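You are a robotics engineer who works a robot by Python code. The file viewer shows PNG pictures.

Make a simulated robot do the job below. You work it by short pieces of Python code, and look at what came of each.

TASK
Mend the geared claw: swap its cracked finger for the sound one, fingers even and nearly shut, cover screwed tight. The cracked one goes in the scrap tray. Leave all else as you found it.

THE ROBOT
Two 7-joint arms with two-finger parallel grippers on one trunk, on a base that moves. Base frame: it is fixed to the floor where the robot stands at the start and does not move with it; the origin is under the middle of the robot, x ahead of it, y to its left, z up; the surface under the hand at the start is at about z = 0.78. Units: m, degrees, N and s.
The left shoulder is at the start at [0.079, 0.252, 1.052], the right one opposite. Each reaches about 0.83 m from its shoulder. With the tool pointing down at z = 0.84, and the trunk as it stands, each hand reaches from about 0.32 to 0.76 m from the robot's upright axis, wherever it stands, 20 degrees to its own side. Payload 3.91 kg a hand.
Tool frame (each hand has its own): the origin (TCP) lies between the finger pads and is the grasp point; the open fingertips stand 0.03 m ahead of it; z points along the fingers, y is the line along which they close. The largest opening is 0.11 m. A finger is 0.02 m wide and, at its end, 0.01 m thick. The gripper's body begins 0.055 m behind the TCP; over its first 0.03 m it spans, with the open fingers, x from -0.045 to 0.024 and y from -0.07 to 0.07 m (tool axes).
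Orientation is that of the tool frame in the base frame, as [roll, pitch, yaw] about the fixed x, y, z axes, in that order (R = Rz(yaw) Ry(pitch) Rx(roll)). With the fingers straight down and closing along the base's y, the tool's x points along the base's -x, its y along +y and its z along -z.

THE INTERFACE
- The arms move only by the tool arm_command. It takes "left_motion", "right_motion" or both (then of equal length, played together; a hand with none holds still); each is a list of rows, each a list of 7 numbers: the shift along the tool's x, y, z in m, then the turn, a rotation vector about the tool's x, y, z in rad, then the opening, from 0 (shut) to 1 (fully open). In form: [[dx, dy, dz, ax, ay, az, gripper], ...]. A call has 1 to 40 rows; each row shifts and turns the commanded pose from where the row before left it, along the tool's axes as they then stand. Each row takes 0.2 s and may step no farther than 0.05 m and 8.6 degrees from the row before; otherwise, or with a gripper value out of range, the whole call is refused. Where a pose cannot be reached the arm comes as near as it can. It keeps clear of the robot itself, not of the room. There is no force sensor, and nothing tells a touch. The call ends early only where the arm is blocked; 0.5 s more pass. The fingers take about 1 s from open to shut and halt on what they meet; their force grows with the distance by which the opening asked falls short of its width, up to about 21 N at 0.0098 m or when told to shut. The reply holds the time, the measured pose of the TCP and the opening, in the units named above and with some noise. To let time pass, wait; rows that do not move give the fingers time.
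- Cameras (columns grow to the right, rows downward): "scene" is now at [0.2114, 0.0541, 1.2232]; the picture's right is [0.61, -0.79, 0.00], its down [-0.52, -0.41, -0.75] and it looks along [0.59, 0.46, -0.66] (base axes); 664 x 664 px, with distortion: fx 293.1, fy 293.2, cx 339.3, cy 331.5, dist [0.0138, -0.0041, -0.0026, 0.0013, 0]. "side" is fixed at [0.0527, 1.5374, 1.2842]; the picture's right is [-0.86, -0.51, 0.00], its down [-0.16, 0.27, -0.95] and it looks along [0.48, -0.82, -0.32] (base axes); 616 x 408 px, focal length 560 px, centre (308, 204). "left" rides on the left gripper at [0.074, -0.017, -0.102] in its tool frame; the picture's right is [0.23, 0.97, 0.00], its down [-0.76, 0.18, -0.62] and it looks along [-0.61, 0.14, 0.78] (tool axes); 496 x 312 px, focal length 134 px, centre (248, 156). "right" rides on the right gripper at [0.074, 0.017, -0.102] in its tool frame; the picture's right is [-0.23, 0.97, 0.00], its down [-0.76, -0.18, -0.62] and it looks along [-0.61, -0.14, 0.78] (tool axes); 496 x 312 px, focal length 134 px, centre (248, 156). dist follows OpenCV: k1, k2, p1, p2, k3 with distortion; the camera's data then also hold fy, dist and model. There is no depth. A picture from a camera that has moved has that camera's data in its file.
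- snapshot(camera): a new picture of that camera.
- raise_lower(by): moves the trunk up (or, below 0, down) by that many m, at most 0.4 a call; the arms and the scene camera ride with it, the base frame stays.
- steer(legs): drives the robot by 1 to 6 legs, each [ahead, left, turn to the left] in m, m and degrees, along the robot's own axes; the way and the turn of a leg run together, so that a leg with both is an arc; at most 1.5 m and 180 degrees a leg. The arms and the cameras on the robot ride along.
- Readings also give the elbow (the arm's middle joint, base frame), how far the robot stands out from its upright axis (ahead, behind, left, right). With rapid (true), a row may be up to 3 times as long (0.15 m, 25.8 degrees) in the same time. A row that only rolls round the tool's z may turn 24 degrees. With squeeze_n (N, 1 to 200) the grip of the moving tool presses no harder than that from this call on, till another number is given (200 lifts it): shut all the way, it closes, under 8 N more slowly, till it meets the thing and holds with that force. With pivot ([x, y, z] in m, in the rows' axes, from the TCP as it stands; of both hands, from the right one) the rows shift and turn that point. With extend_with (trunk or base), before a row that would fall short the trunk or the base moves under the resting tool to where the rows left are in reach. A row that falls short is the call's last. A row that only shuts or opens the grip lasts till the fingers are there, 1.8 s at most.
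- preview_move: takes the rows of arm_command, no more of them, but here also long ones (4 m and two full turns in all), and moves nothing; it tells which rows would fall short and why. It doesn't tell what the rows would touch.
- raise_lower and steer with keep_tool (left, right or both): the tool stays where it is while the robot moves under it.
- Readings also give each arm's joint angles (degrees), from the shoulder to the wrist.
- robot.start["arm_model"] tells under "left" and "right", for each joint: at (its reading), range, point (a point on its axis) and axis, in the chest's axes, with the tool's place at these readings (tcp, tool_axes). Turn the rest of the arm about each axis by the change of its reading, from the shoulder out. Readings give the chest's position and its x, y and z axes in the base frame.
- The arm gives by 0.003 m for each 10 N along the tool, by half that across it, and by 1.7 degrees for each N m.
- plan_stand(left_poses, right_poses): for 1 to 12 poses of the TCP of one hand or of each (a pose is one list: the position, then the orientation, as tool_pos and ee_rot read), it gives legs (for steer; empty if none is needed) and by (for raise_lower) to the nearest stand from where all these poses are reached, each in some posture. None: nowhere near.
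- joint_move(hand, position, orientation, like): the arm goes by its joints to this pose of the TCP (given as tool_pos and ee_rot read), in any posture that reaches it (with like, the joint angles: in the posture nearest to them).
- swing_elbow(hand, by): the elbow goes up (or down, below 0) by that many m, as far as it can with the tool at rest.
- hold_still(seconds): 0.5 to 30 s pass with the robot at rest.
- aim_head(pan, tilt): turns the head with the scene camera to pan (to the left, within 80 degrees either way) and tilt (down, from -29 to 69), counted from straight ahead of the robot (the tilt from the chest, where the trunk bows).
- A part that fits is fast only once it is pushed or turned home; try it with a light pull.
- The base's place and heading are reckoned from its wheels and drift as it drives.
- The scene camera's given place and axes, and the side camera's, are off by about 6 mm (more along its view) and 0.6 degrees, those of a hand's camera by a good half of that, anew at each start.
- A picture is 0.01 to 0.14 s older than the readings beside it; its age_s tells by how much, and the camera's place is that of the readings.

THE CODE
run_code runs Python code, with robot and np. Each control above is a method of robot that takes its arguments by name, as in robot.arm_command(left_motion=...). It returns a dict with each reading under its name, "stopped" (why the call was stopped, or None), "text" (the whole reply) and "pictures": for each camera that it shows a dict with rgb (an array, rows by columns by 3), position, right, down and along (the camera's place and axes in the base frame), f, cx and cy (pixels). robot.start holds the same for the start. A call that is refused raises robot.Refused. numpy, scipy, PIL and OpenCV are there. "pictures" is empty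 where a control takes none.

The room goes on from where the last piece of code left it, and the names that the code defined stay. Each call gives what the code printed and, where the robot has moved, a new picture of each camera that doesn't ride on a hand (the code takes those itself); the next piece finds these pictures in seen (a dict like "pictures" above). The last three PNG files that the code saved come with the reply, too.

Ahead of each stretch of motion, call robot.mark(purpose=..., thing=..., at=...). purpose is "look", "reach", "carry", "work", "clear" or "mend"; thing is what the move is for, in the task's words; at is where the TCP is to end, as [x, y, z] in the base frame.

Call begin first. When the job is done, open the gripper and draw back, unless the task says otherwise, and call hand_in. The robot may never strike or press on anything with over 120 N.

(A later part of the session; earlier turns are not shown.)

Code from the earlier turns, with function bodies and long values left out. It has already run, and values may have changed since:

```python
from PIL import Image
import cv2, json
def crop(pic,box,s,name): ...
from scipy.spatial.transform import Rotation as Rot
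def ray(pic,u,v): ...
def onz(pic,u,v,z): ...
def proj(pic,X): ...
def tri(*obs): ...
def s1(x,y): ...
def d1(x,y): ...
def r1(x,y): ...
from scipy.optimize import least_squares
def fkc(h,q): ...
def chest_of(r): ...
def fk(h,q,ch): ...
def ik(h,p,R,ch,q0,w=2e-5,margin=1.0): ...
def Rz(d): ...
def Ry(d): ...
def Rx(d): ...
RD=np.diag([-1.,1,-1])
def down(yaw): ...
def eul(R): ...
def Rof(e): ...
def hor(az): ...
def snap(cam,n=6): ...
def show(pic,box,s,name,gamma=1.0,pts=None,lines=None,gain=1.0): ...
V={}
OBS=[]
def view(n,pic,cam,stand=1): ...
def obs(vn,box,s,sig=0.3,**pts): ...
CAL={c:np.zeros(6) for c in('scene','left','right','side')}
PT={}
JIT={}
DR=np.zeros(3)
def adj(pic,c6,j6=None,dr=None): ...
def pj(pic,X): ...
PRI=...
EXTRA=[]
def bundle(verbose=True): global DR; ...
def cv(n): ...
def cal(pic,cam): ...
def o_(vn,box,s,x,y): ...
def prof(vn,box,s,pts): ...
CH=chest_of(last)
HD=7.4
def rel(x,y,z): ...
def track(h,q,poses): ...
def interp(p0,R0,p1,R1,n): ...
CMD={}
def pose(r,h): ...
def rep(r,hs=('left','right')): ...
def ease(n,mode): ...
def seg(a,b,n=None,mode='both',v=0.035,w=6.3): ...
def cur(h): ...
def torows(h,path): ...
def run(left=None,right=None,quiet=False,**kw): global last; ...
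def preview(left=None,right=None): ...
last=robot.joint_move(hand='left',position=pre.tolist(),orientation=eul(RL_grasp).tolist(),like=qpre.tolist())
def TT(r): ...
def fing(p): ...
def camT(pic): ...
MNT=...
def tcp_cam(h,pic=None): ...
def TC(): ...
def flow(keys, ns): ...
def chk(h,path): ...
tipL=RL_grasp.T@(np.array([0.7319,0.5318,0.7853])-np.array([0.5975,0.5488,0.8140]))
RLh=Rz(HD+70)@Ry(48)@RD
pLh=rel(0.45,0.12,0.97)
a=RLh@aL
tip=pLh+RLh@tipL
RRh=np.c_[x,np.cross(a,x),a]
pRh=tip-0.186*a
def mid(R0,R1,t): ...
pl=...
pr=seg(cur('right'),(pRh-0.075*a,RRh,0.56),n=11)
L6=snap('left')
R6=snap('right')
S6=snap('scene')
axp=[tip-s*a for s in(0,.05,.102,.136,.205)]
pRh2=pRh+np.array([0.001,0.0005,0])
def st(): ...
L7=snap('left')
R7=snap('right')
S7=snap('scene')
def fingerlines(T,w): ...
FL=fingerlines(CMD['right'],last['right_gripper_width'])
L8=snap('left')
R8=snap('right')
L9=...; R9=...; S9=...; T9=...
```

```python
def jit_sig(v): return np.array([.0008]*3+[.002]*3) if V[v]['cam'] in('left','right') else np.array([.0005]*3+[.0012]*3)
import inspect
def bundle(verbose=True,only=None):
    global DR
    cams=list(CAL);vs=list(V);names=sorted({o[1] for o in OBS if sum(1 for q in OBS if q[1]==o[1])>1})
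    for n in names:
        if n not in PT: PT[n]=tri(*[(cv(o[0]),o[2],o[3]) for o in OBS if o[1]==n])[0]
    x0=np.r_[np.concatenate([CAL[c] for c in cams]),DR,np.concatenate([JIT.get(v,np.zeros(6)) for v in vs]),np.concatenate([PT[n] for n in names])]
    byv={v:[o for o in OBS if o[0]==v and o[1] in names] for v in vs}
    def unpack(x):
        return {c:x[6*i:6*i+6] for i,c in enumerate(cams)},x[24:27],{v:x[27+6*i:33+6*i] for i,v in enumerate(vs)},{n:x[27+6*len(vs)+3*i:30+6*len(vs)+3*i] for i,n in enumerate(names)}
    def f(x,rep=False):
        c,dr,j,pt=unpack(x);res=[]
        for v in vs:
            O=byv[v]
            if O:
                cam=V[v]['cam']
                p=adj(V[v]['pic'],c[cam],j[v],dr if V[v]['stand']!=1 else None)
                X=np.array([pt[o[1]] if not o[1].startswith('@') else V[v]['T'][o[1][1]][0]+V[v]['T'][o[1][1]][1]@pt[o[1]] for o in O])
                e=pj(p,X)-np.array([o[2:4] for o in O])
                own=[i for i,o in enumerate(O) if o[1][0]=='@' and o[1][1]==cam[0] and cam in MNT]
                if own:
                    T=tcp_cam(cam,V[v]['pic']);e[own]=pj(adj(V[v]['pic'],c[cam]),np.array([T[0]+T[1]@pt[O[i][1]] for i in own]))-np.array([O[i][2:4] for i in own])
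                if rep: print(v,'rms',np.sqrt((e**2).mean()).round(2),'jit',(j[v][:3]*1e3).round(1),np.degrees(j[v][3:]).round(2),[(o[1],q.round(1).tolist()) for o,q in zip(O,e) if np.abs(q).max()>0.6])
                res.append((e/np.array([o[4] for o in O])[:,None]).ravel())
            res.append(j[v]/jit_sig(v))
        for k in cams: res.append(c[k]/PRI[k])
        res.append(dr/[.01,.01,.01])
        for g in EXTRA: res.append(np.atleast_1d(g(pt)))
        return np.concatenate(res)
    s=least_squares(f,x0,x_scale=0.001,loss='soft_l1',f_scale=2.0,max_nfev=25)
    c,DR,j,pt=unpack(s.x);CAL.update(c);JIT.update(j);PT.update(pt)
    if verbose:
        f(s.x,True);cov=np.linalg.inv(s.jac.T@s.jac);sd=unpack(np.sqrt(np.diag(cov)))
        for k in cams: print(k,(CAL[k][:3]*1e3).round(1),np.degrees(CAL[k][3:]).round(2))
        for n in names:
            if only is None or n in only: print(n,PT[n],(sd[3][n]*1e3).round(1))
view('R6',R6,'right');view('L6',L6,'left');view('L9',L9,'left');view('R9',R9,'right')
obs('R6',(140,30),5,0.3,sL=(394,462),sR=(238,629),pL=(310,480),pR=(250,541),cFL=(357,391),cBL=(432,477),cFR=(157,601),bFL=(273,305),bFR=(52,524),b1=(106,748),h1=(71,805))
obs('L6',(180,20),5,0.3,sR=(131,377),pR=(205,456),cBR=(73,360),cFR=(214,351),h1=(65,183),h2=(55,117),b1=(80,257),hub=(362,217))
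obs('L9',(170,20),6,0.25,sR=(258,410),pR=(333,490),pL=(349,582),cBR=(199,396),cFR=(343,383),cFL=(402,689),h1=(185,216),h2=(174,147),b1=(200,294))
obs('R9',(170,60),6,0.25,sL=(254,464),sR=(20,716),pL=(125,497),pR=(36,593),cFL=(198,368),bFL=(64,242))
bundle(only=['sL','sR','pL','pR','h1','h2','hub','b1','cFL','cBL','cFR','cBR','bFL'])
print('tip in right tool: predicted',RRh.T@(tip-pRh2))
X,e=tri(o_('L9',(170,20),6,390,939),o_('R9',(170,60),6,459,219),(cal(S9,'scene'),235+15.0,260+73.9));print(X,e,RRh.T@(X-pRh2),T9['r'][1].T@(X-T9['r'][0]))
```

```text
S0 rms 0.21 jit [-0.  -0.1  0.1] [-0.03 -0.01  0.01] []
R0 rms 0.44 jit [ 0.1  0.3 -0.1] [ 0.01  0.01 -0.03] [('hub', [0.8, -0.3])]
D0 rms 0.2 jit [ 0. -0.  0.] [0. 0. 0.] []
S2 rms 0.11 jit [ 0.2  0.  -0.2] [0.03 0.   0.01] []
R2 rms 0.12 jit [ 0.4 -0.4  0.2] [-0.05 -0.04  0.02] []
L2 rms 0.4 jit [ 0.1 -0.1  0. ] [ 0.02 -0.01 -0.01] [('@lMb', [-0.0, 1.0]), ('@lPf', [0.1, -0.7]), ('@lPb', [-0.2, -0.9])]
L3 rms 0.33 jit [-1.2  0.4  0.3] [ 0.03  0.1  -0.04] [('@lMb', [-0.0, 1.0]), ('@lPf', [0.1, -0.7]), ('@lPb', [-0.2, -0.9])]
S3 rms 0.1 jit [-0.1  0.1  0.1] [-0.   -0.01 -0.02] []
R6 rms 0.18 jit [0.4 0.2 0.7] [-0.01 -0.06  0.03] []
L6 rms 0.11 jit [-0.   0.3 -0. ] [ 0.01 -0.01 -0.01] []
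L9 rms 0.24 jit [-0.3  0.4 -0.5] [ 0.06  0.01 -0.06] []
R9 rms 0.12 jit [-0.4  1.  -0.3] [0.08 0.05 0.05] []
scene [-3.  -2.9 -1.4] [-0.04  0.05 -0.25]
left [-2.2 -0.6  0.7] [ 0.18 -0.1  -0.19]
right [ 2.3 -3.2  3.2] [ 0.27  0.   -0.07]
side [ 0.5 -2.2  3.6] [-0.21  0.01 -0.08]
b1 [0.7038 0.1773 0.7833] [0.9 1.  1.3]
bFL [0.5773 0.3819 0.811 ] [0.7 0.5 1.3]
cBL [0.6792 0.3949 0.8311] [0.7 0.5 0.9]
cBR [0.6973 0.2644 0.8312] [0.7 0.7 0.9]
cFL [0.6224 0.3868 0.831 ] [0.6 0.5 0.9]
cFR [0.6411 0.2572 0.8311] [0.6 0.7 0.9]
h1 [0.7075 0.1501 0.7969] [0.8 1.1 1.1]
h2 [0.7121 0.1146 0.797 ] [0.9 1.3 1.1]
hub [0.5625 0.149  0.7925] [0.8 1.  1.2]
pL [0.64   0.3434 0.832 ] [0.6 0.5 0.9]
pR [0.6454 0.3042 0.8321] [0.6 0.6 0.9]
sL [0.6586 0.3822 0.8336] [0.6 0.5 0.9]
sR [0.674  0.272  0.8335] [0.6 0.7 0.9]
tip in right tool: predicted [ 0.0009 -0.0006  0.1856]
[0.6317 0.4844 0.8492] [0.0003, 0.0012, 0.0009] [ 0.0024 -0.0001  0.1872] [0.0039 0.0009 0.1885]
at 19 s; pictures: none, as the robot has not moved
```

```python
from scipy.spatial import cKDTree
def boxpts(x0,x1,y0,y1,z0,z1,st=0.008):
    g=np.meshgrid(*[np.linspace(a,b,max(2,int(abs(b-a)/st)+1)) for a,b in((x0,x1),(y0,y1),(z0,z1))]);return np.stack([q.ravel() for q in g],1)
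def cyl(r,z0,z1): return np.array([[r*np.cos(t),r*np.sin(t),z] for t in np.arange(0,6.28,.3) for z in np.arange(z0,z1+1e-6,.008)])
def handpts(h,w,drv=False):
    sy=-1 if h=='left' else 1
    o=[boxpts(-.01,.01,s*w/2,s*(w/2+.01),.01,.03,.005) for s in(1,-1)]+[boxpts(-.012,.012,s*w/2,s*(w/2+.018),-.055,.01) for s in(1,-1)]
    o+=[boxpts(-.045,.024,-.07,.07,-.11,-.055),boxpts(.052,.108,sy*.017-.027,sy*.017+.027,-.14,-.082),cyl(.05,-.16,-.11),cyl(.065,-.25,-.16)]
    if drv: o+=[cyl(.0165,-.02,.085),cyl(.003,.085,.187)]
    return np.vstack(o)
def clear(pl,pr,drv=True):
    n=max(len(pl),len(pr));pl=pl+[pl[-1]]*(n-len(pl));pr=pr+[pr[-1]]*(n-len(pr));o=[]
    for l,r_ in zip(pl,pr):
        A=l[0]+handpts('left',l[2]*.11)@l[1].T;B=r_[0]+handpts('right',.029 if drv else r_[2]*.11,drv)@r_[1].T
        o.append(int(1e3*cKDTree(A).query(B)[0].min()))
    print('clearance mm',o)
TIP=np.array([0.003,0.0,0.1875])
def drv(tip,yaw,g=0.0):
    R=down(HD+yaw);return (np.array(tip)-R@TIP,R,g)
ex,ey,ez=Rz(8.0).T
sL=PT['sL'].copy();sR=PT['sR'].copy()
t0=CMD['right'][0]+CMD['right'][1]@TIP
R1=down(HD-50)
pr=flow([(t0,CMD['right'][1],0),((t0+sL)/2*[1,1,0]+[0,0,.872],mid(CMD['right'][1],R1,.5),0),(sL+[0,0,.028],R1,0)],[5,5])
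pr=[(p-R@TIP,R,g) for p,R,g in pr]
Robs=Rz(HD+80)@Ry(60)@RD;pobs=sL+0.062*ey+0.0*ex;pobs[2]=0.842
pl=flow([cur('left'),(np.array([.636,.515,.965]),mid(RLh,Robs,.35),.55),(np.array([.645,.495,.885]),mid(RLh,Robs,.8),.55),(pobs,Robs,.55)],[4,4,5])
chk('left',pl);chk('right',pr);clear(pl,pr)
full=pr+[drv(sL+[0,0,.028],y) for y in(-50,-50,-50,-90,-130,-170,-200,-220,-235,-200,-100,0,50,70,90)]
preview(left=pl+[pl[-1]]*(len(full)-len(pl)),right=full)
o=track('left',np.array(last['left_joint angles']),[(p,R) for p,R,g in pl]);print(o[-1],fk('left',o[-1][0],CH)[2])
o=track('right',np.array(last['right_joint angles']),[(p,R) for p,R,g in pr]);print(o[-1],fk('right',o[-1][0],CH)[2])
```

```text
left 13 max step 0.0241 1.8
right 10 max step 0.0135 4.8
clearance mm [34, 43, 52, 67, 65, 63, 64, 68, 67, 59, 51, 47, 46]
right hand would fall short: row 15, 16, 17, 18, 19, 20, 21 (row 15: the arm would meet the robot's body; short by 0.001 m and 22.0 degrees; another posture of the arm reaches the last pose; with extend_with the robot looks for a place from which the rows are in reach)
(array([ 88.3691,  52.1003, -62.9872, 100.4762, 124.1772, -63.1372,
       110.1435]), np.float64(1.7652993448008804e-07)) [[0.2398 0.4259 1.0515]
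 [0.2309 0.4953 1.0515]
 [0.271  0.5799 1.0168]
 [0.3914 0.7643 0.9351]
 [0.488  0.7296 0.9287]
 [0.6575 0.6079 0.937 ]
 [0.6553 0.5604 0.9095]]
(array([ 134.44  ,   -5.8913,  -70.6615,   68.5548,   94.5765, -110.9113,
        127.2219]), np.float64(2.001972147273412e-06)) [[ 0.2865  0.0648  1.0515]
 [ 0.2954 -0.0046  1.0515]
 [ 0.3906  0.018   1.0715]
 [ 0.6042  0.0982  1.1272]
 [ 0.6425  0.1859  1.1646]
 [ 0.6608  0.3802  1.239 ]
 [ 0.6608  0.3802  1.184 ]]
at 19 s; pictures: scene, side
```

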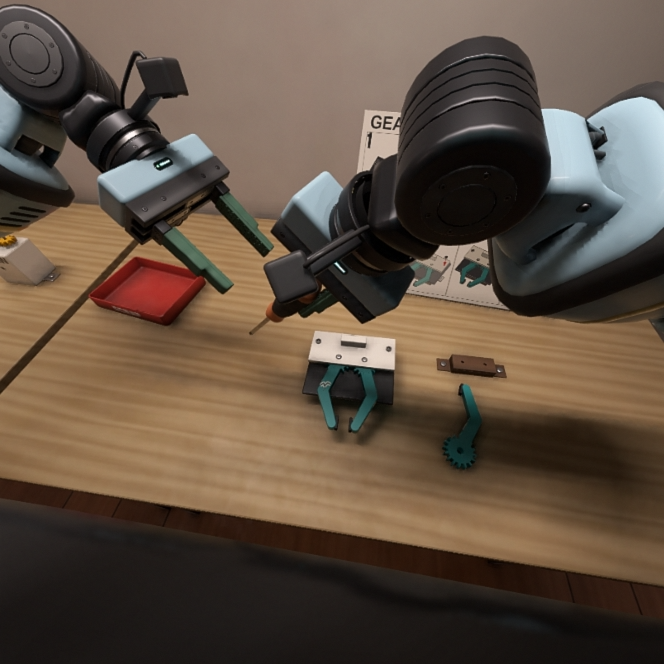

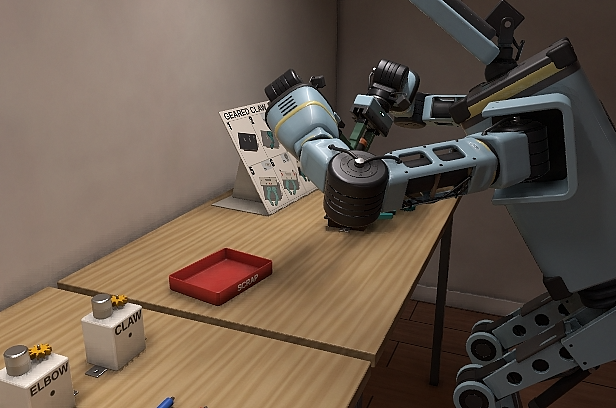

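```python
R1=down(HD+15)
pr=flow([(t0,CMD['right'][1],0),((t0+sL)/2*[1,1,0]+[0,0,.872],mid(CMD['right'][1],R1,.5),0),(sL+[0,0,.028],R1,0)],[5,5])
pr=[(p-R@TIP,R,g) for p,R,g in pr]
chk('right',pr);clear(pl,pr)
full=pr+[drv(sL+[0,0,.028],15)]*3+[drv(sL+[0,0,.005],y) for y in(-20,-50,-65,-75,-85,-50,0,50,100,150,180,200,215,225,235,245)]
preview(left=pl+[pl[-1]]*(len(full)-len(pl)),right=full)
robot.mark(purpose='carry',thing='screwdriver to the left cover screw',at=pr[-1][0].tolist())
run(left=pl,right=pr);st()
LA=snap('left');RA=snap('right');SA=snap('scene');TA=TC();CA=dict(CMD)
def axpts(T=None):
    p,R=T or CMD['right'];return np.array([p+R@(TIP*[1,1,0]*(1-s/.3)+[0,0,TIP[2]-s]) for s in(0,.02,.05,.1)])
def lm(): return np.array([PT[k] for k in('sL','sR','pL','pR','h1','h2','cFL','cBL','cFR','cBR')])
show(LA,(150,0,350,170),6,'a.png',0.9,pts=pj(cal(LA,'left'),np.r_[axpts(),lm()]))
show(SA,(275,240,405,370),8,'b.png',0.9,pts=pj(cal(SA,'scene'),np.r_[axpts(),lm()]))
show(RA,(170,60,300,170),8,'c.png',0.9,pts=pj(cal(RA,'right'),np.r_[axpts(),lm()]))
```

```text
right 10 max step 0.0151 5.1
clearance mm [32, 40, 49, 65, 63, 61, 62, 65, 64, 56, 48, 44, 44]
every row is in reach
left t 22.3 p [0.65   0.4435 0.8416] rot [180.0, -59.8, -92.8] w 0.0609 err mm [-0.  -0.1 -0.4] deg [ 0.2  -0.01 -0.2 ] q [88.2, 52.0, -62.9, 100.6, 124.0, -63.3, 110.1] elb [0.3911, 0.7643, 0.9356]
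right t 22.3 p [0.6601 0.3831 1.0492] rot [-179.8, 0.1, -157.5] w 0.0287 err mm [-1.3 -0.2  0.1] deg [-0.15 -0.17  0.1 ] q [141.3, -4.5, -81.0, 68.6, 104.6, -103.5, 61.1] elb [0.5988, 0.0927, 1.1589]
left cam-cmd [ 0.1 -1.3 -0.7] [ 0.04  0.   -0.33]
right cam-cmd [-2.4  0.7  0.9] [-0.17 -0.24  0.07]
at 22 s; pictures: scene, side, a.png, b.png, c.png
```

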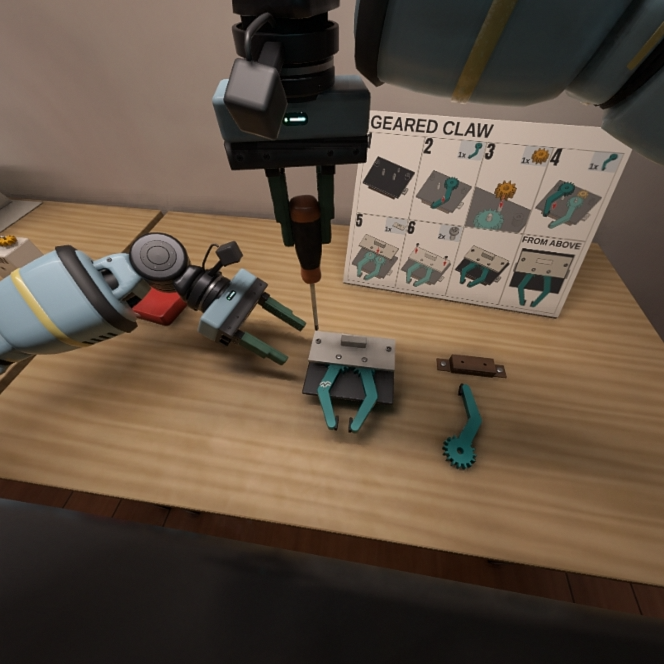

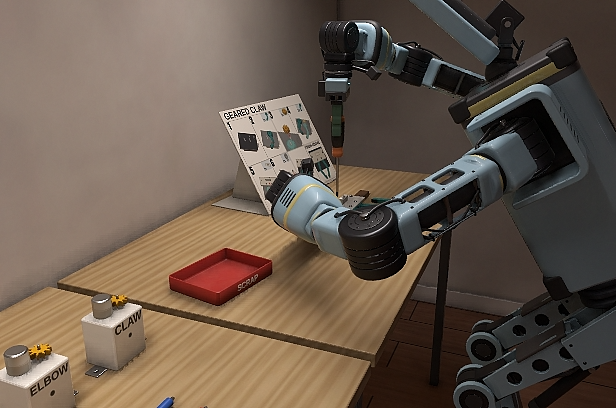

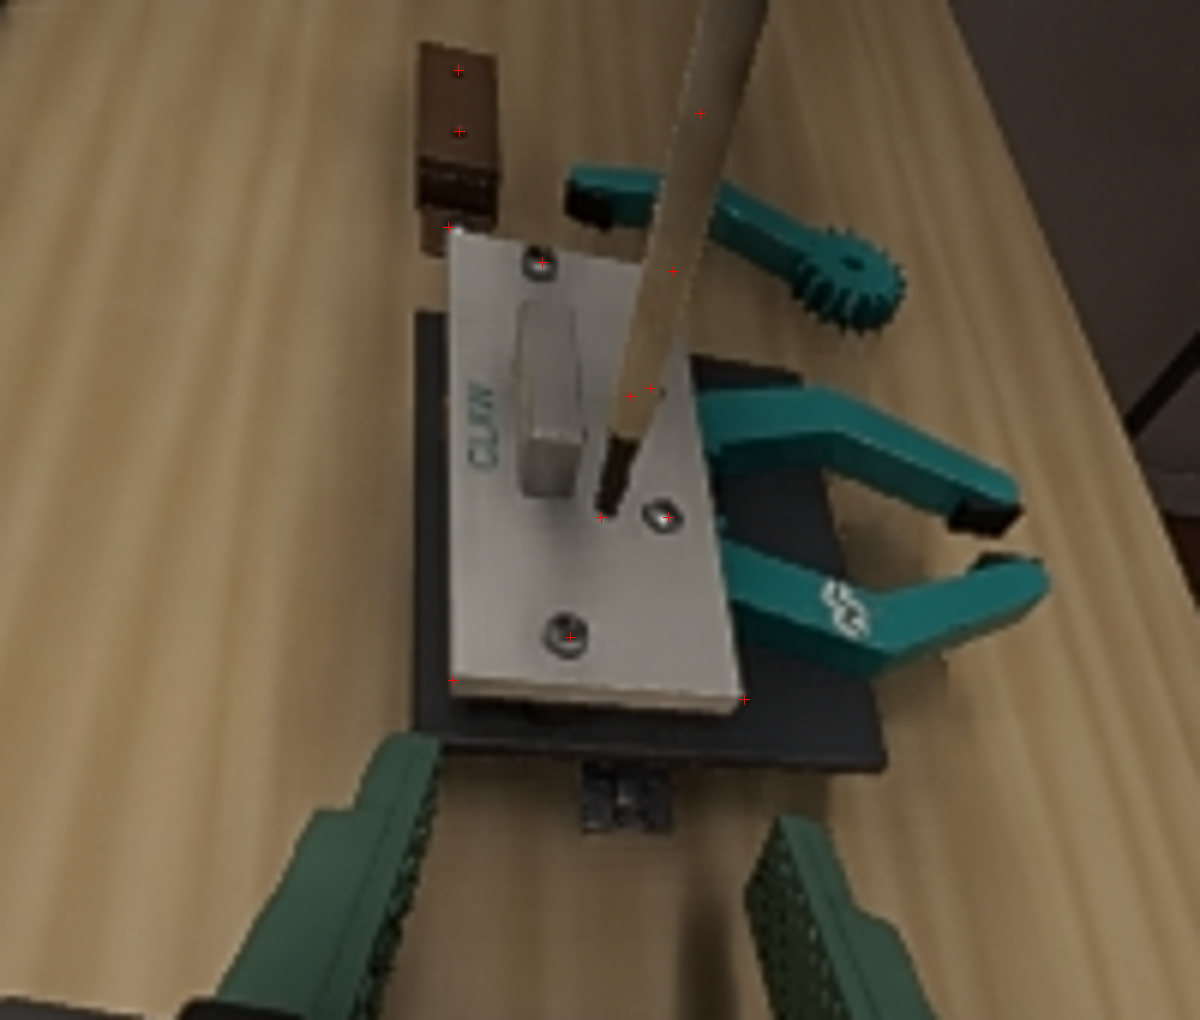

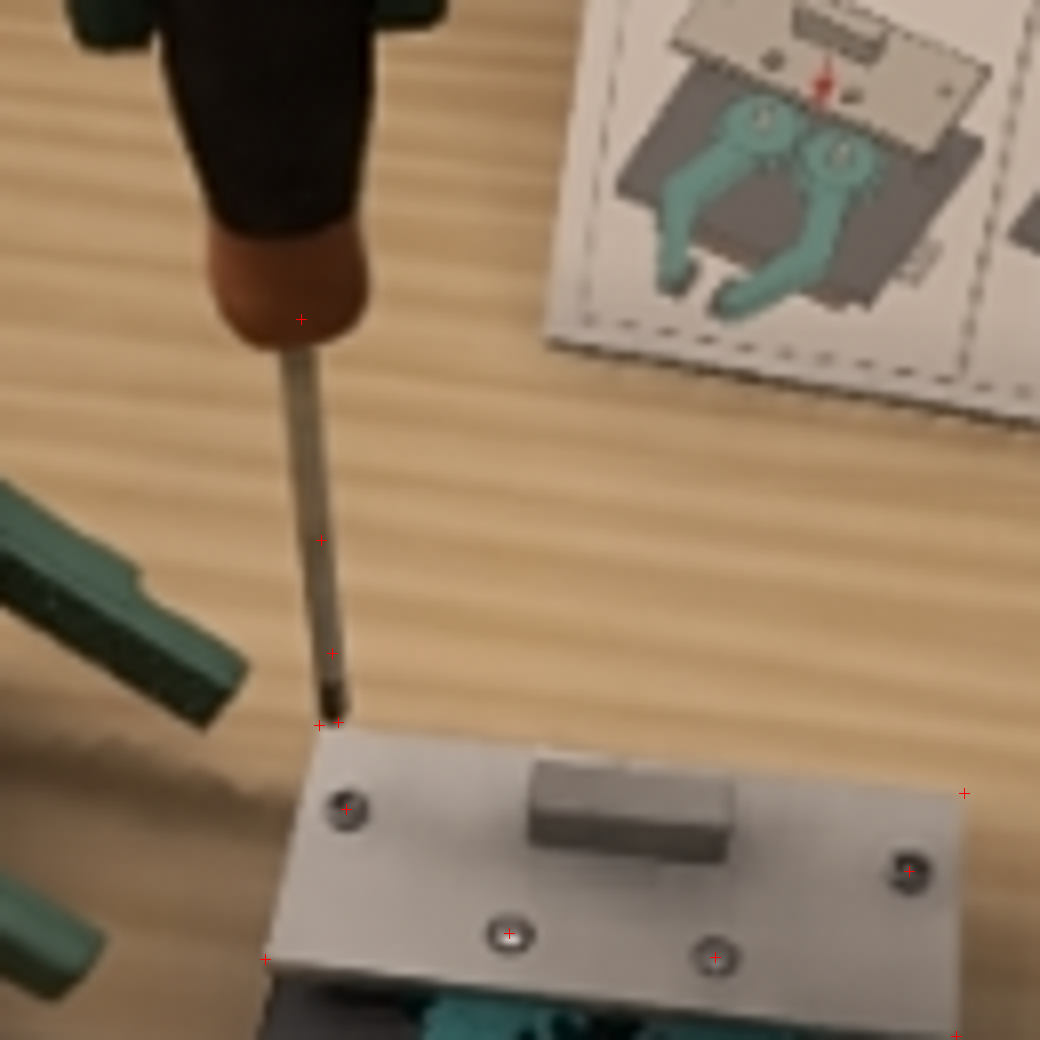

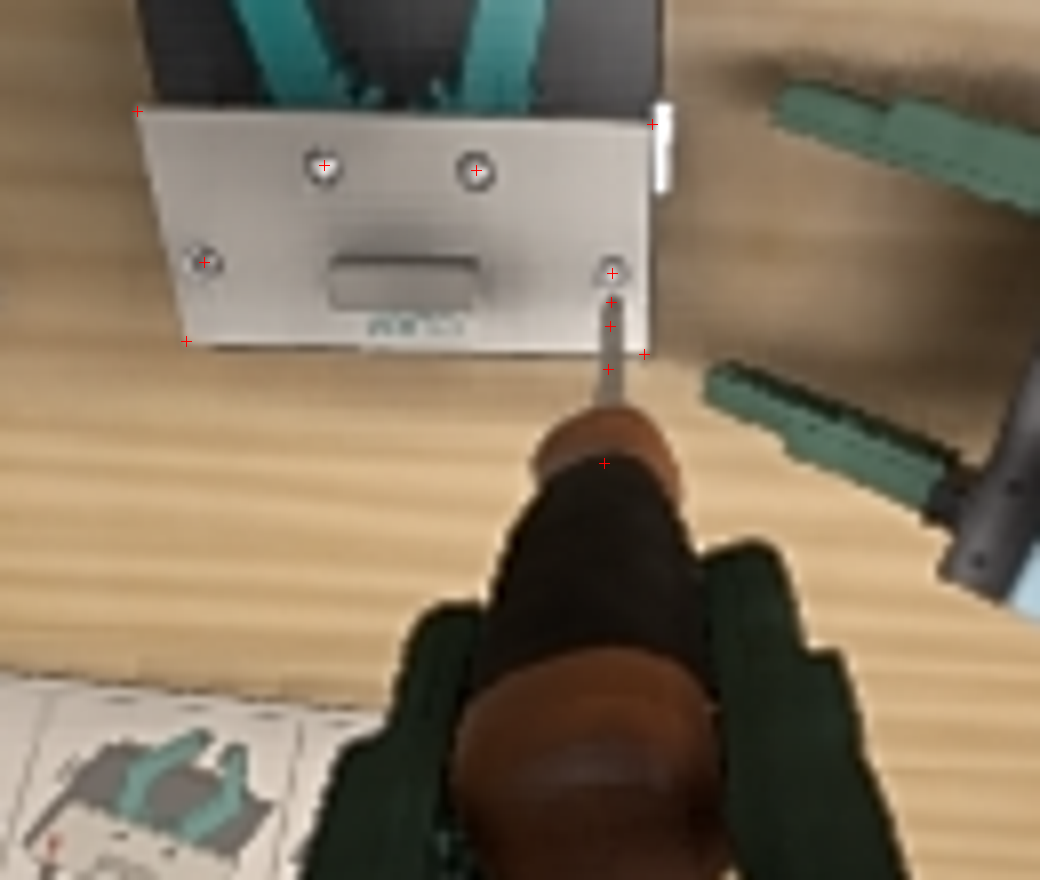

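```python
SA=snap('scene',12);LA=snap('left',12)
show(SA,(340,105,635,325),5,'a.png',0.8)
show(LA,(228,62,276,118),18,'b.png',0.8)
show(SA,(304,316,404,370),14,'c.png',0.8)
```

```text
at 22 s; pictures: a.png, b.png, c.png
```

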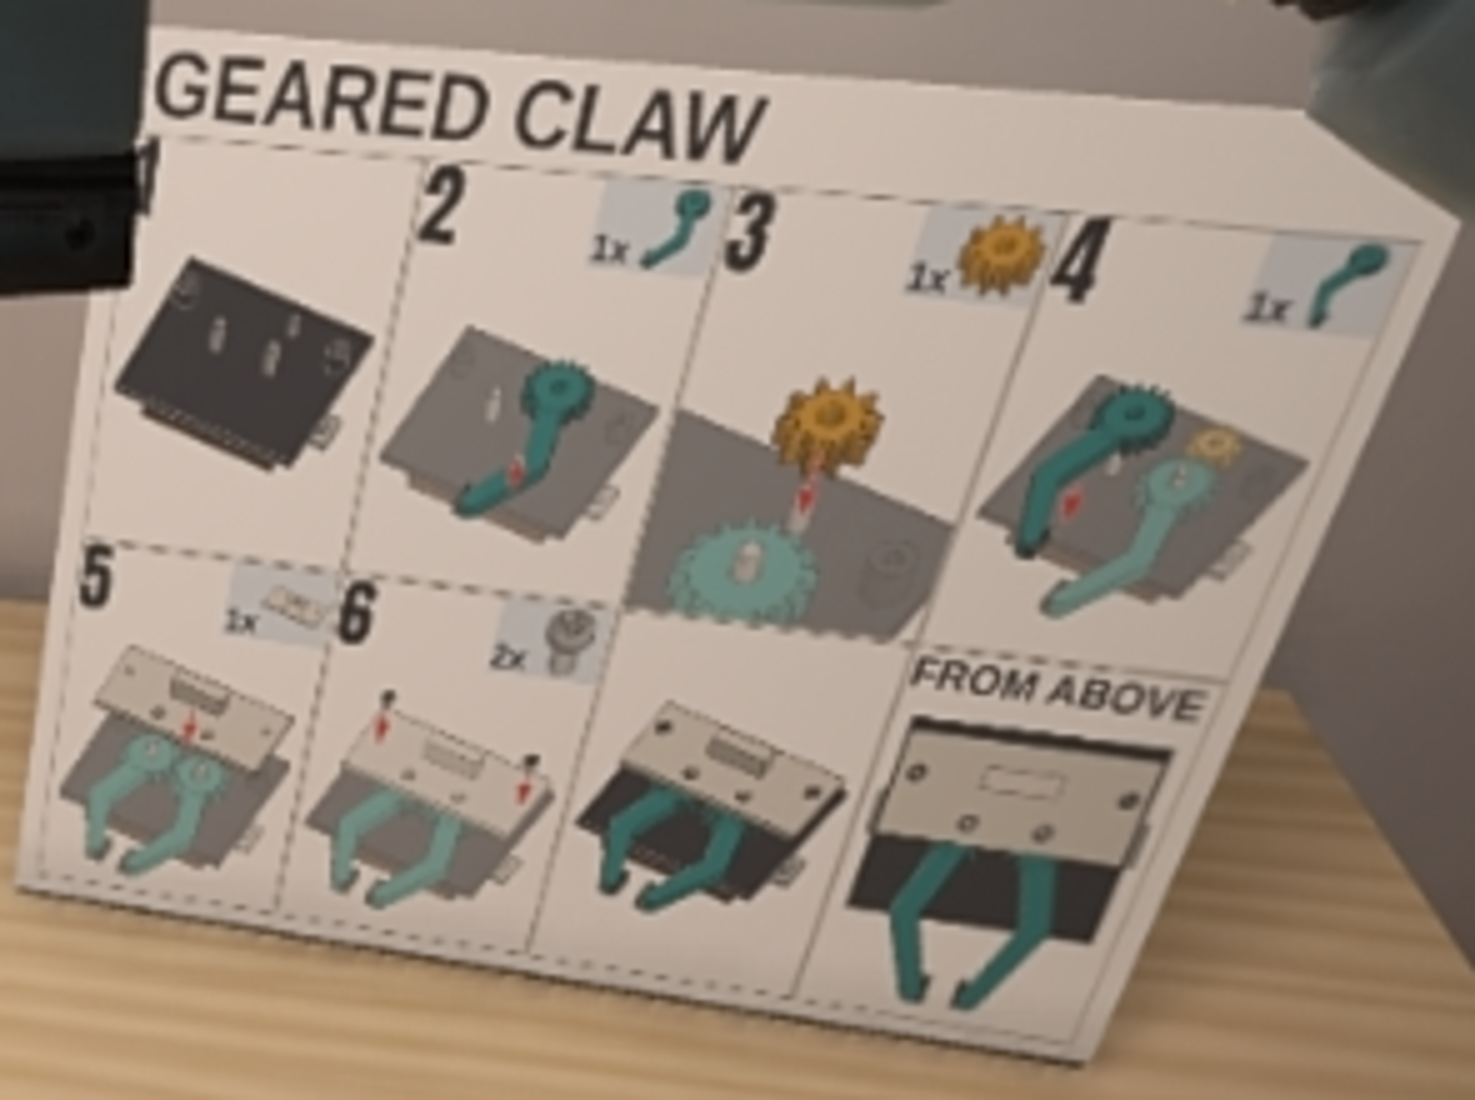

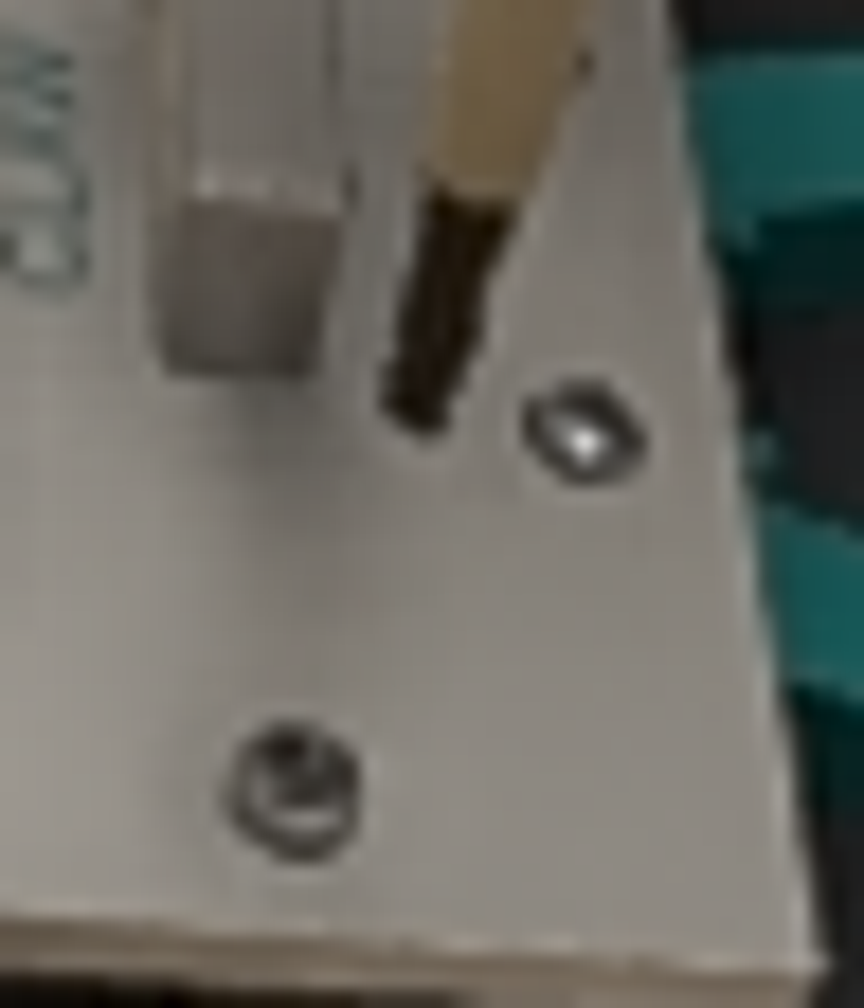

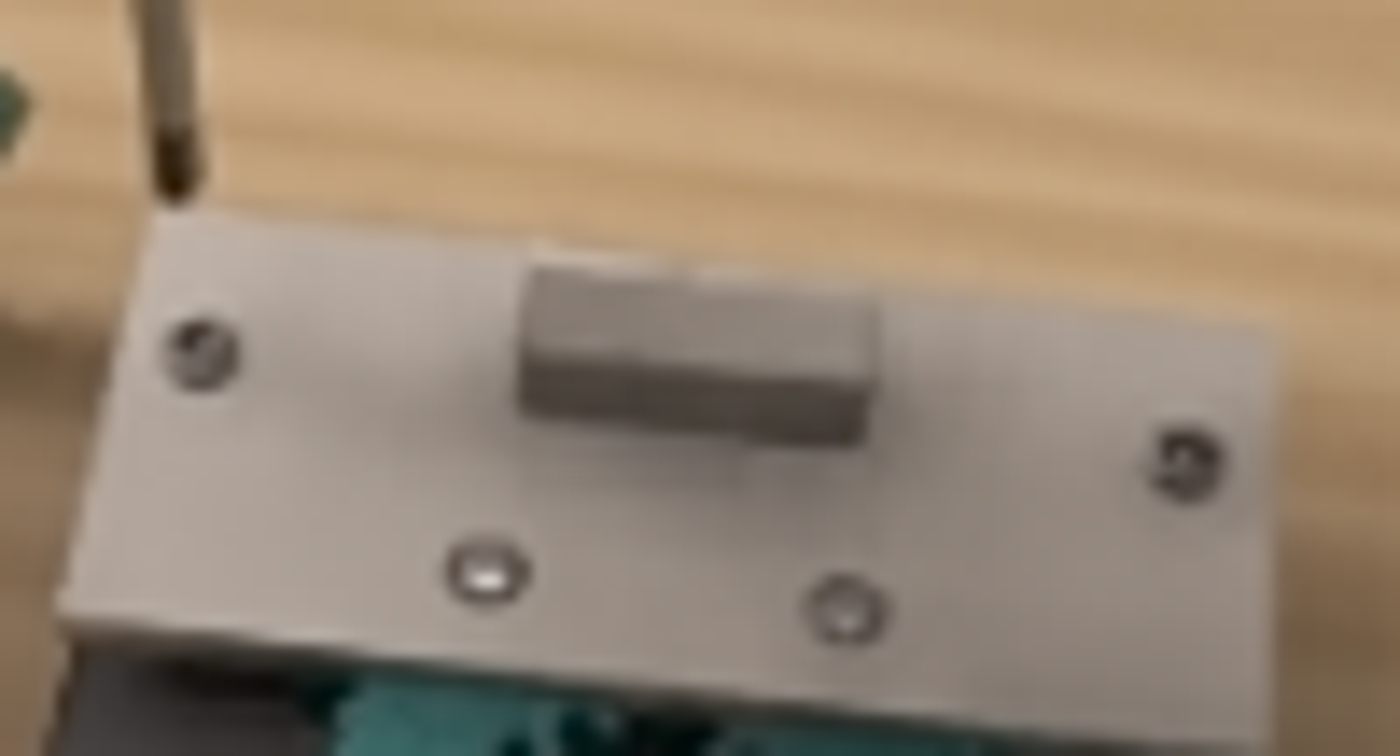

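```python
from scipy.ndimage import map_coordinates
view('LA',LA,'left');view('SA',SA,'scene');view('RA',RA,'right')
obs('LA',(228,62),18,0.15,sL=(295,791),pL=(585,434),cFL=(825,962))
obs('LA',(150,0),6,0.25,sR=(540,263),h1=(459,131),h2=(458,71),hub=(853,263),cBL=(451,678),cBR=(449,229),bFL=(886,763))
obs('SA',(304,316),14,0.12,sL=(203,354),sR=(1187,463),pL=(488,572),pR=(845,610))
obs('SA',(275,240),8,0.3,cFL=(266,960),cBR=(965,795))
obs('RA',(170,60),8,0.25,sL=(613,273),sR=(204,263),pL=(477,171),pR=(324,166),cFL=(651,124),cFR=(139,109))
bundle(only=['sL','sR','pL','pR','h1','h2','hub','cFL','cBL','cFR','cBR'])
def gray(pic): return pic['img'].mean(2)
def samp(G,uv): return map_coordinates(G,[uv[...,1]-.5,uv[...,0]-.5],order=3,mode='nearest')
def bit_in(pic,c,T,s0=.002,s1=.009,half=.0042,dbg=False):
    # lateral offset (m) of the dark bit from the vertical through T, its lateral direction, and the end's offset along z
    G=gray(pic);v=T-c['position'];n=np.cross(v,[0,0,1.]);n/=np.linalg.norm(n)
    off=0;dz=0
    for it in range(4):
        ss=np.linspace(s0,s1,8);ls=np.linspace(-half,half,41)
        X=T+(off+ls)[None,:,None]*n+(ss+dz)[:,None,None]*np.array([0,0,1.])
        I=samp(G,pj(c,X.reshape(-1,3))).reshape(len(ss),-1).mean(0)
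        k=np.argmin(I);e=[]
        for side in(I[:k+1][::-1],I[k:]):
            th=(side.max()+I[k])/2;j=np.argmax(side>th);e.append((j-1+(th-side[j-1])/(side[j]-side[j-1]+1e-9))*(ls[1]-ls[0]))
        off+=ls[k]+(e[1]-e[0])/2;wd=e[0]+e[1]
        zs=np.linspace(.005,-.005,51);X=T+off*n+(zs+dz)[:,None]*np.array([0,0,1.]);J=samp(G,pj(c,X))
        th=(J[:20].min()+J[25:].max())/2;j=np.argmax((J>th)&(np.arange(51)>np.argmin(J[:25])));dz+=zs[j-1]+(zs[j]-zs[j-1])*(th-J[j-1])/(J[j]-J[j-1]+1e-9)
    return n,off,dz,wd,np.degrees(np.arctan2(-v[2],np.linalg.norm(v[:2])))
def bit(Sp,Lp,cS,cL,T,**kw):
    T=np.array(T,float)
    for it in range(2):
        a_=bit_in(Sp,cS,T,**kw);b_=bit_in(Lp,cL,T,**kw)
        T[:2]+=np.linalg.solve([a_[0][:2],b_[0][:2]],[a_[1],b_[1]])
    print('bit',T,'end z: scene %.4f left %.4f'%(T[2]+a_[2],T[2]+b_[2]),'width',round(a_[3],4),round(b_[3],4))
    return np.array([T[0],T[1],T[2]+b_[2]])
def cmdtip(): return CMD['right'][0]+CMD['right'][1]@TIP
cS,cL=cv('SA'),cv('LA')
bA=bit(SA,LA,cS,cL,cmdtip()+[-.001,.001,0]);print('cmd tip',cmdtip(),'diff',bA-cmdtip())
tgtL=tri(o_('LA',(228,62),18,295,791),o_('SA',(304,316),14,203,354));print(tgtL)
```

```text
S0 rms 0.22 jit [-0.  -0.1  0. ] [-0.04 -0.01  0.01] []
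R0 rms 0.43 jit [ 0.1  0.3 -0.1] [ 0.01  0.01 -0.04] [('hub', [0.7, -0.3])]
D0 rms 0.22 jit [ 0. -0.  0.] [0. 0. 0.] [('cFL', [0.3, -0.6])]
S2 rms 0.14 jit [ 0.3 -0.  -0.3] [0.03 0.   0.  ] []
R2 rms 0.12 jit [ 0.4 -0.5  0.1] [-0.05 -0.04  0.  ] []
L2 rms 0.42 jit [ 0.2  0.  -0.1] [ 0.05 -0.01  0.01] [('@lMb', [0.0, 1.0]), ('@lPf', [-0.1, -0.7]), ('@lPb', [-0.3, -1.0])]
L3 rms 0.37 jit [-1.   0.5 -0.1] [ 0.01  0.1  -0.04] [('cFR', [-0.7, -0.3]), ('@lMb', [0.0, 1.0]), ('@lPf', [-0.1, -0.7]), ('@lPb', [-0.3, -1.0])]
S3 rms 0.13 jit [-0.2  0.1  0.2] [-0.01 -0.01 -0.02] []
R6 rms 0.16 jit [0.4 0.2 0.6] [-0.01 -0.07  0.02] []
L6 rms 0.1 jit [-0.1  0.1 -0.1] [ 0.   -0.01 -0.01] []
L9 rms 0.23 jit [-0.4  0.1 -0.6] [ 0.04  0.02 -0.06] []
R9 rms 0.12 jit [-0.3  0.9 -0.5] [0.07 0.04 0.05] []
LA rms 0.19 jit [-0.4  1.2  1. ] [ 0.02 -0.   -0.03] []
SA rms 0.07 jit [-0.1  0.   0.1] [ 0.01 -0.01  0.01] []
RA rms 0.11 jit [-0.  -0.1  0.1] [-0.01  0.    0.01] []
scene [-2.9 -2.6 -1.9] [ 0.01  0.04 -0.25]
left [-2.1 -0.4 -0. ] [ 0.17 -0.12 -0.17]
right [ 2.3 -3.2  2.9] [ 0.24  0.01 -0.08]
side [ 0.3 -2.1  2.5] [-0.19  0.   -0.04]
cBL [0.6793 0.3949 0.8314] [0.5 0.5 0.8]
cBR [0.6972 0.2643 0.8316] [0.6 0.7 0.8]
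cFL [0.6222 0.3864 0.8316] [0.5 0.4 0.8]
cFR [0.6409 0.2571 0.8315] [0.6 0.6 0.8]
h1 [0.7074 0.1499 0.7974] [0.7 1.  1. ]
h2 [0.7121 0.1144 0.7974] [0.8 1.2 1. ]
hub [0.5626 0.1487 0.7924] [0.7 1.  1. ]
pL [0.6401 0.3432 0.832 ] [0.5 0.5 0.8]
pR [0.6455 0.3041 0.8322] [0.5 0.5 0.8]
sL [0.6588 0.3821 0.8336] [0.5 0.4 0.8]
sR [0.6741 0.2717 0.8336] [0.5 0.6 0.8]
bit [0.6576 0.3827 0.8616] end z: scene 0.8621 left 0.8624 width 0.0048 0.004
cmd tip [0.6586 0.3822 0.8616] diff [-0.0011  0.0005  0.0008]
(array([0.6589, 0.382 , 0.8334]), [0.0, 0.0])
at 22 s; pictures: none, as the robot has not moved
```

```python
def tipmove(t1,y1,n,mode='both'):
    t0=cmdtip();y0=YAW[0]
    return [drv(t0+(np.array(t1)-t0)*t,y0+(y1-y0)*t) for t in ease(n,mode)]
YAW=[15.0]
def go(t1,y1,n,mode='both',**kw):
    p=tipmove(t1,y1,n,mode);r_=run(right=p,**kw);YAW[0]=y1;return r_
sLt=tgtL[0].copy()
t1=np.array([sLt[0]+.0011,sLt[1]-.0005,0.8405])
robot.mark(purpose='reach',thing='left cover screw',at=drv(t1,-75)[0].tolist())
go(t1,-75,14);st()
def pnp(pic,cam,ref,refc,box):
    # camera of a still view: keep the reference calibration, and follow the given pose's change
    o0,C0=camT(ref);o1,C1=camT(pic);c=dict(pic);Rr=np.c_[refc['right'],refc['down'],refc['along']]
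    c['position']=refc['position'].copy();c['right'],c['down'],c['along']=Rr.T
    A=gray(ref)[box[1]:box[3],box[0]:box[2]].astype(np.float32);B=gray(pic)[box[1]:box[3],box[0]:box[2]].astype(np.float32)
    W=np.eye(2,3,dtype=np.float32)
    try: cc,W=cv2.findTransformECC(A,B,W,cv2.MOTION_TRANSLATION,(3,100,1e-6),None,3)
    except Exception as e: cc=0
    c['cx']=pic['cx']+W[0,2];c['cy']=pic['cy']+W[1,2]
    print(cam,'image shift',W[:,2].round(2),'cc %.3f'%cc,'given move mm',((o1-o0)*1e3).round(1))
    return c
def look(n=8):
    global Sx,Lx,cSx,cLx
    Sx=snap('scene',n);Lx=snap('left',n)
    cSx=pnp(Sx,'scene',SA,cS,(328,345,385,435));cLx=pnp(Lx,'left',LA,cL,(262,60,330,135))
look()
bB=bit(Sx,Lx,cSx,cLx,cmdtip(),s0=.003);print('cmd tip',cmdtip(),'diff',bB-cmdtip(),'to screw',bB-sLt)
def vl(X,h=.05): return np.array([X+[0,0,z] for z in(-.004,h)])
show(Lx,(222,60,276,118),16,'a.png',0.8,lines=[pj(cLx,vl(sLt))])
show(Sx,(300,305,340,355),18,'b.png',0.8,lines=[pj(cSx,vl(sLt))])
```

```text
right t 25.5 p [0.6598 0.3778 1.0284] rot [179.9, 0.0, 112.4] w 0.0287 err mm [-1.3 -0.9  0.4] deg [ 0.04 -0.09 -0.  ] q [144.3, -2.5, -89.2, 71.9, 110.5, -96.4, 150.6] elb [0.595, 0.0794, 1.1747]
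left cam-cmd [ 0.1 -0.9 -0.4] [ 0.05 -0.05 -0.3 ]
right cam-cmd [-0.7  0.4 -0.4] [-0.07 -0.05  0.09]
scene image shift [-0.1   0.08] cc 0.986 given move mm [-0.1 -0.   0. ]
left image shift [ 0.11 -0.06] cc 0.994 given move mm [-0.1  0.4  0.3]
bit [0.6594 0.3822 0.8405] end z: scene 0.8423 left 0.8410 width 0.0055 0.0041
cmd tip [0.66   0.3815 0.8405] diff [-0.0006  0.0006  0.0005] to screw [0.0005 0.0001 0.0076]
at 26 s; pictures: scene, side, a.png, b.png
```

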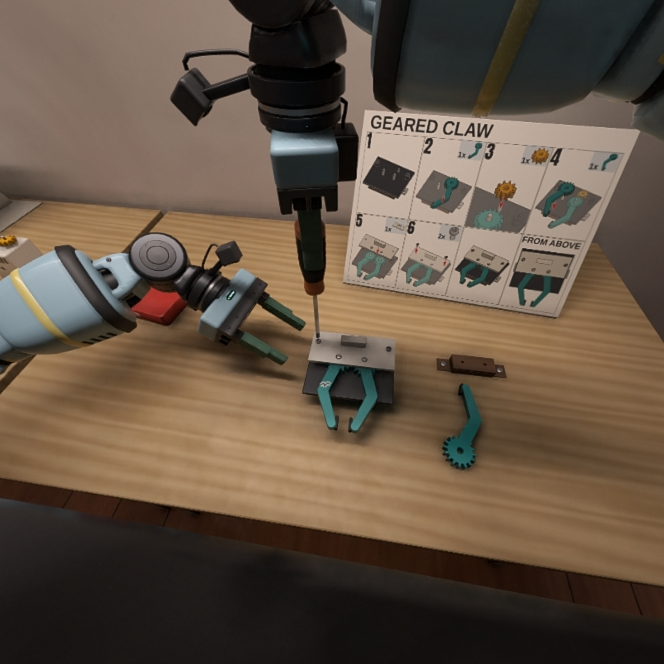

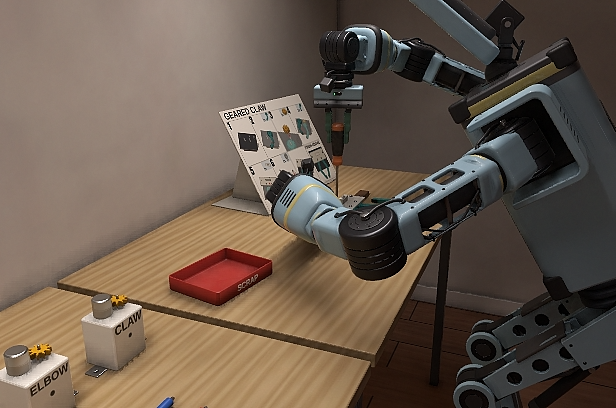

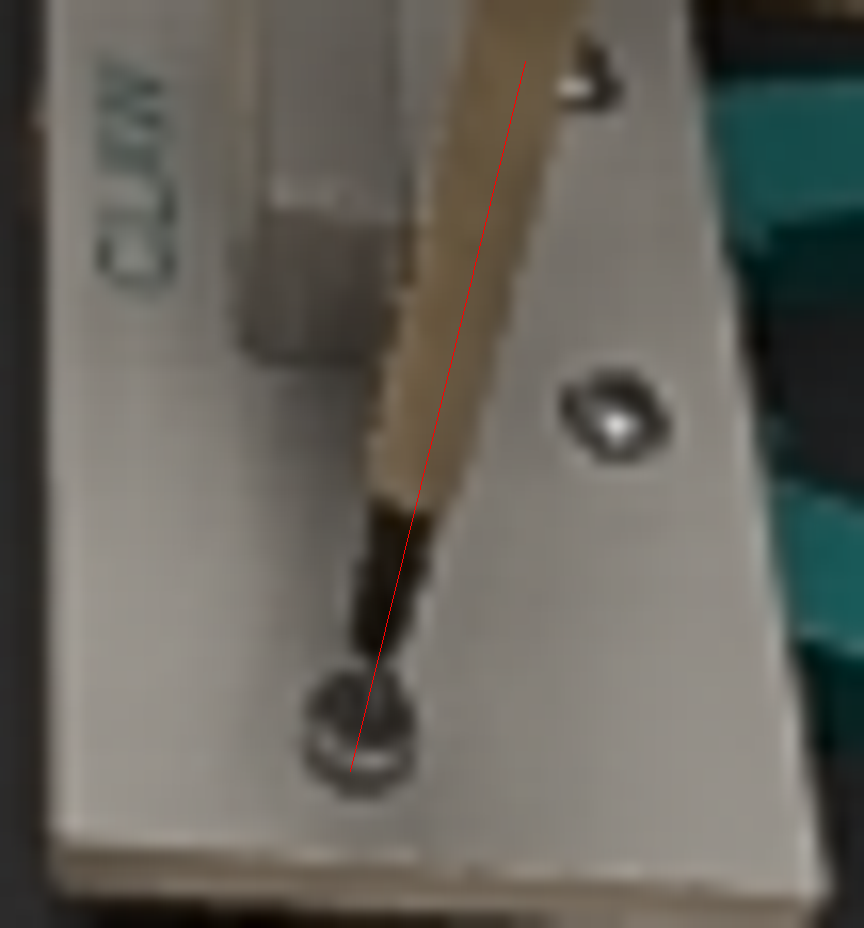

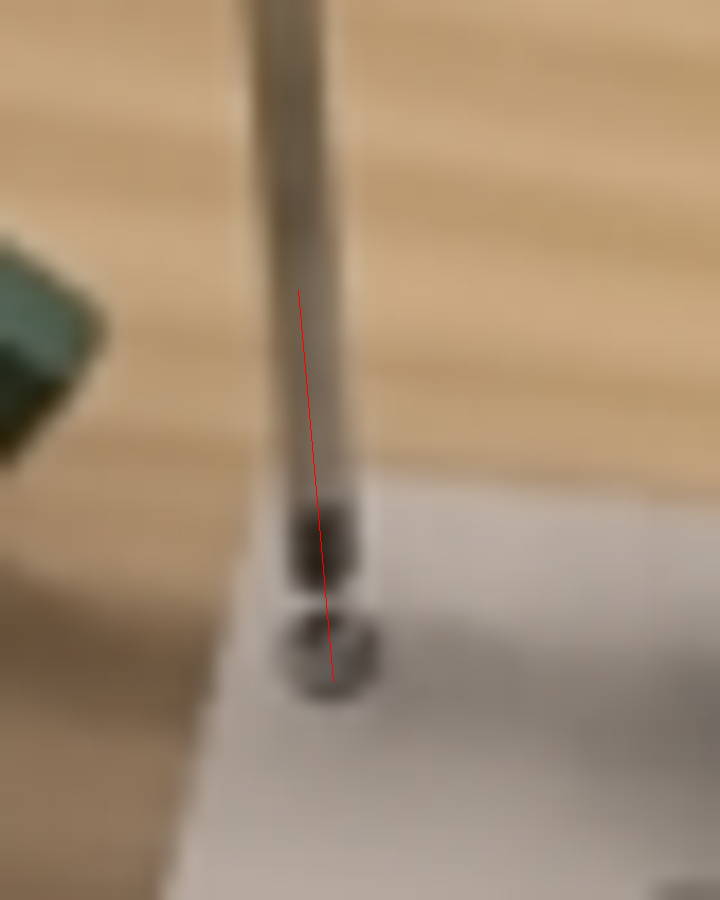

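```python
def shoulder(pic,c,T,lo=.006,hi=.022):
    # height of the dark bit's upper border, along the vertical through T
    zs=np.arange(lo,hi,.0001);v=T-c['position'];n=np.cross(v,[0,0,1.]);n/=np.linalg.norm(n)
    G=pic['img'][...,0]
    J=np.mean([samp(G,pj(c,T+l*n+zs[:,None]*np.array([0,0,1.]))) for l in(-.0007,0,.0007)],0)
    g=np.gradient(J);k=np.argmax(g);a=J[max(0,k-20):k].min();b=J[k:k+20].max();th=(a+b)/2
    j=max(0,k-12)+np.argmax(J[max(0,k-12):]>th)
    return T[2]+zs[j-1]+.0001*(th-J[j-1])/(J[j]-J[j-1])
print('free air: shoulder-cmd',shoulder(LA,cL,bA*[1,1,0]+[0,0,.8616])-.8616,shoulder(Lx,cLx,bB*[1,1,0]+[0,0,.8405])-.8405, 'scene',shoulder(Sx,cSx,bB*[1,1,0]+[0,0,.8405])-.8405)
SH=shoulder(Lx,cLx,bB*[1,1,0]+[0,0,.8405])-.8405
cL_xy=np.array([t1[0]-.0005,t1[1]-.0001])
def state(tg,name=('a.png','b.png'),bx=None):
    look();T=np.r_[tg[:2],cmdtip()[2]]
    z=shoulder(Lx,cLx,T)-SH
    try:
        a_=bit_in(Sx,cSx,np.r_[tg[:2],z],s0=.008,s1=.011);b_=bit_in(Lx,cLx,np.r_[tg[:2],z],s0=.008,s1=.011)
        o=np.linalg.solve([a_[0][:2],b_[0][:2]],[a_[1],b_[1]])
    except Exception as e: o=np.zeros(2)*np.nan
    print('yaw',YAW[0],'cmd z %.4f seen z %.4f lag mm %.1f'%(cmdtip()[2],z,(z-cmdtip()[2])*1e3),'offset mm',(o*1e3).round(1))
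    u,v=pj(cLx,tg)[0];i1=show(Lx,(u-16,v-36,u+24,v+12),14,None,0.8,lines=[pj(cLx,vl(tg))] if bx else None)
    u,v=pj(cSx,tg)[0];i2=show(Sx,(u-14,v-24,u+14,v+8),21,None,0.8,lines=[pj(cSx,vl(tg))] if bx else None)
    im=Image.new('RGB',(i1.width+i2.width,max(i1.height,i2.height)));im.paste(i1,(0,0));im.paste(i2,(i1.width,0));im.save(name[0]);return z
robot.mark(purpose='work',thing='left cover screw: set the bit in',at=drv(np.r_[cL_xy,.8305],-75)[0].tolist())
go(np.r_[cL_xy,.8305],-75,4,'out');st()
state(sLt)
```

```text
free air: shoulder-cmd 0.014345979505333561 0.013561803422293295 scene 0.01343810166602788
right t 26.5 p [0.6603 0.3776 1.0202] rot [179.8, 0.0, 112.5] w 0.0287 err mm [-0.3 -1.   2.2] deg [ 0.08 -0.18  0.1 ] q [143.6, -2.2, -89.4, 73.0, 109.8, -95.6, 151.1] elb [0.596, 0.0776, 1.1706]
left cam-cmd [0.5 0.3 0.2] [ 0.14 -0.05 -0.19]
right cam-cmd [-1.5  0.9  3.2] [ 0.13 -0.14  0.14]
scene image shift [-0.07 -0.01] cc 0.980 given move mm [-0.4 -0.1  0.1]
left image shift [-0.08  0.09] cc 0.994 given move mm [0.2 1.5 1. ]
yaw -75 cmd z 0.8305 seen z 0.8332 lag mm 2.7 offset mm [0.1 0.2]
at 27 s; pictures: scene, side, a.png
```

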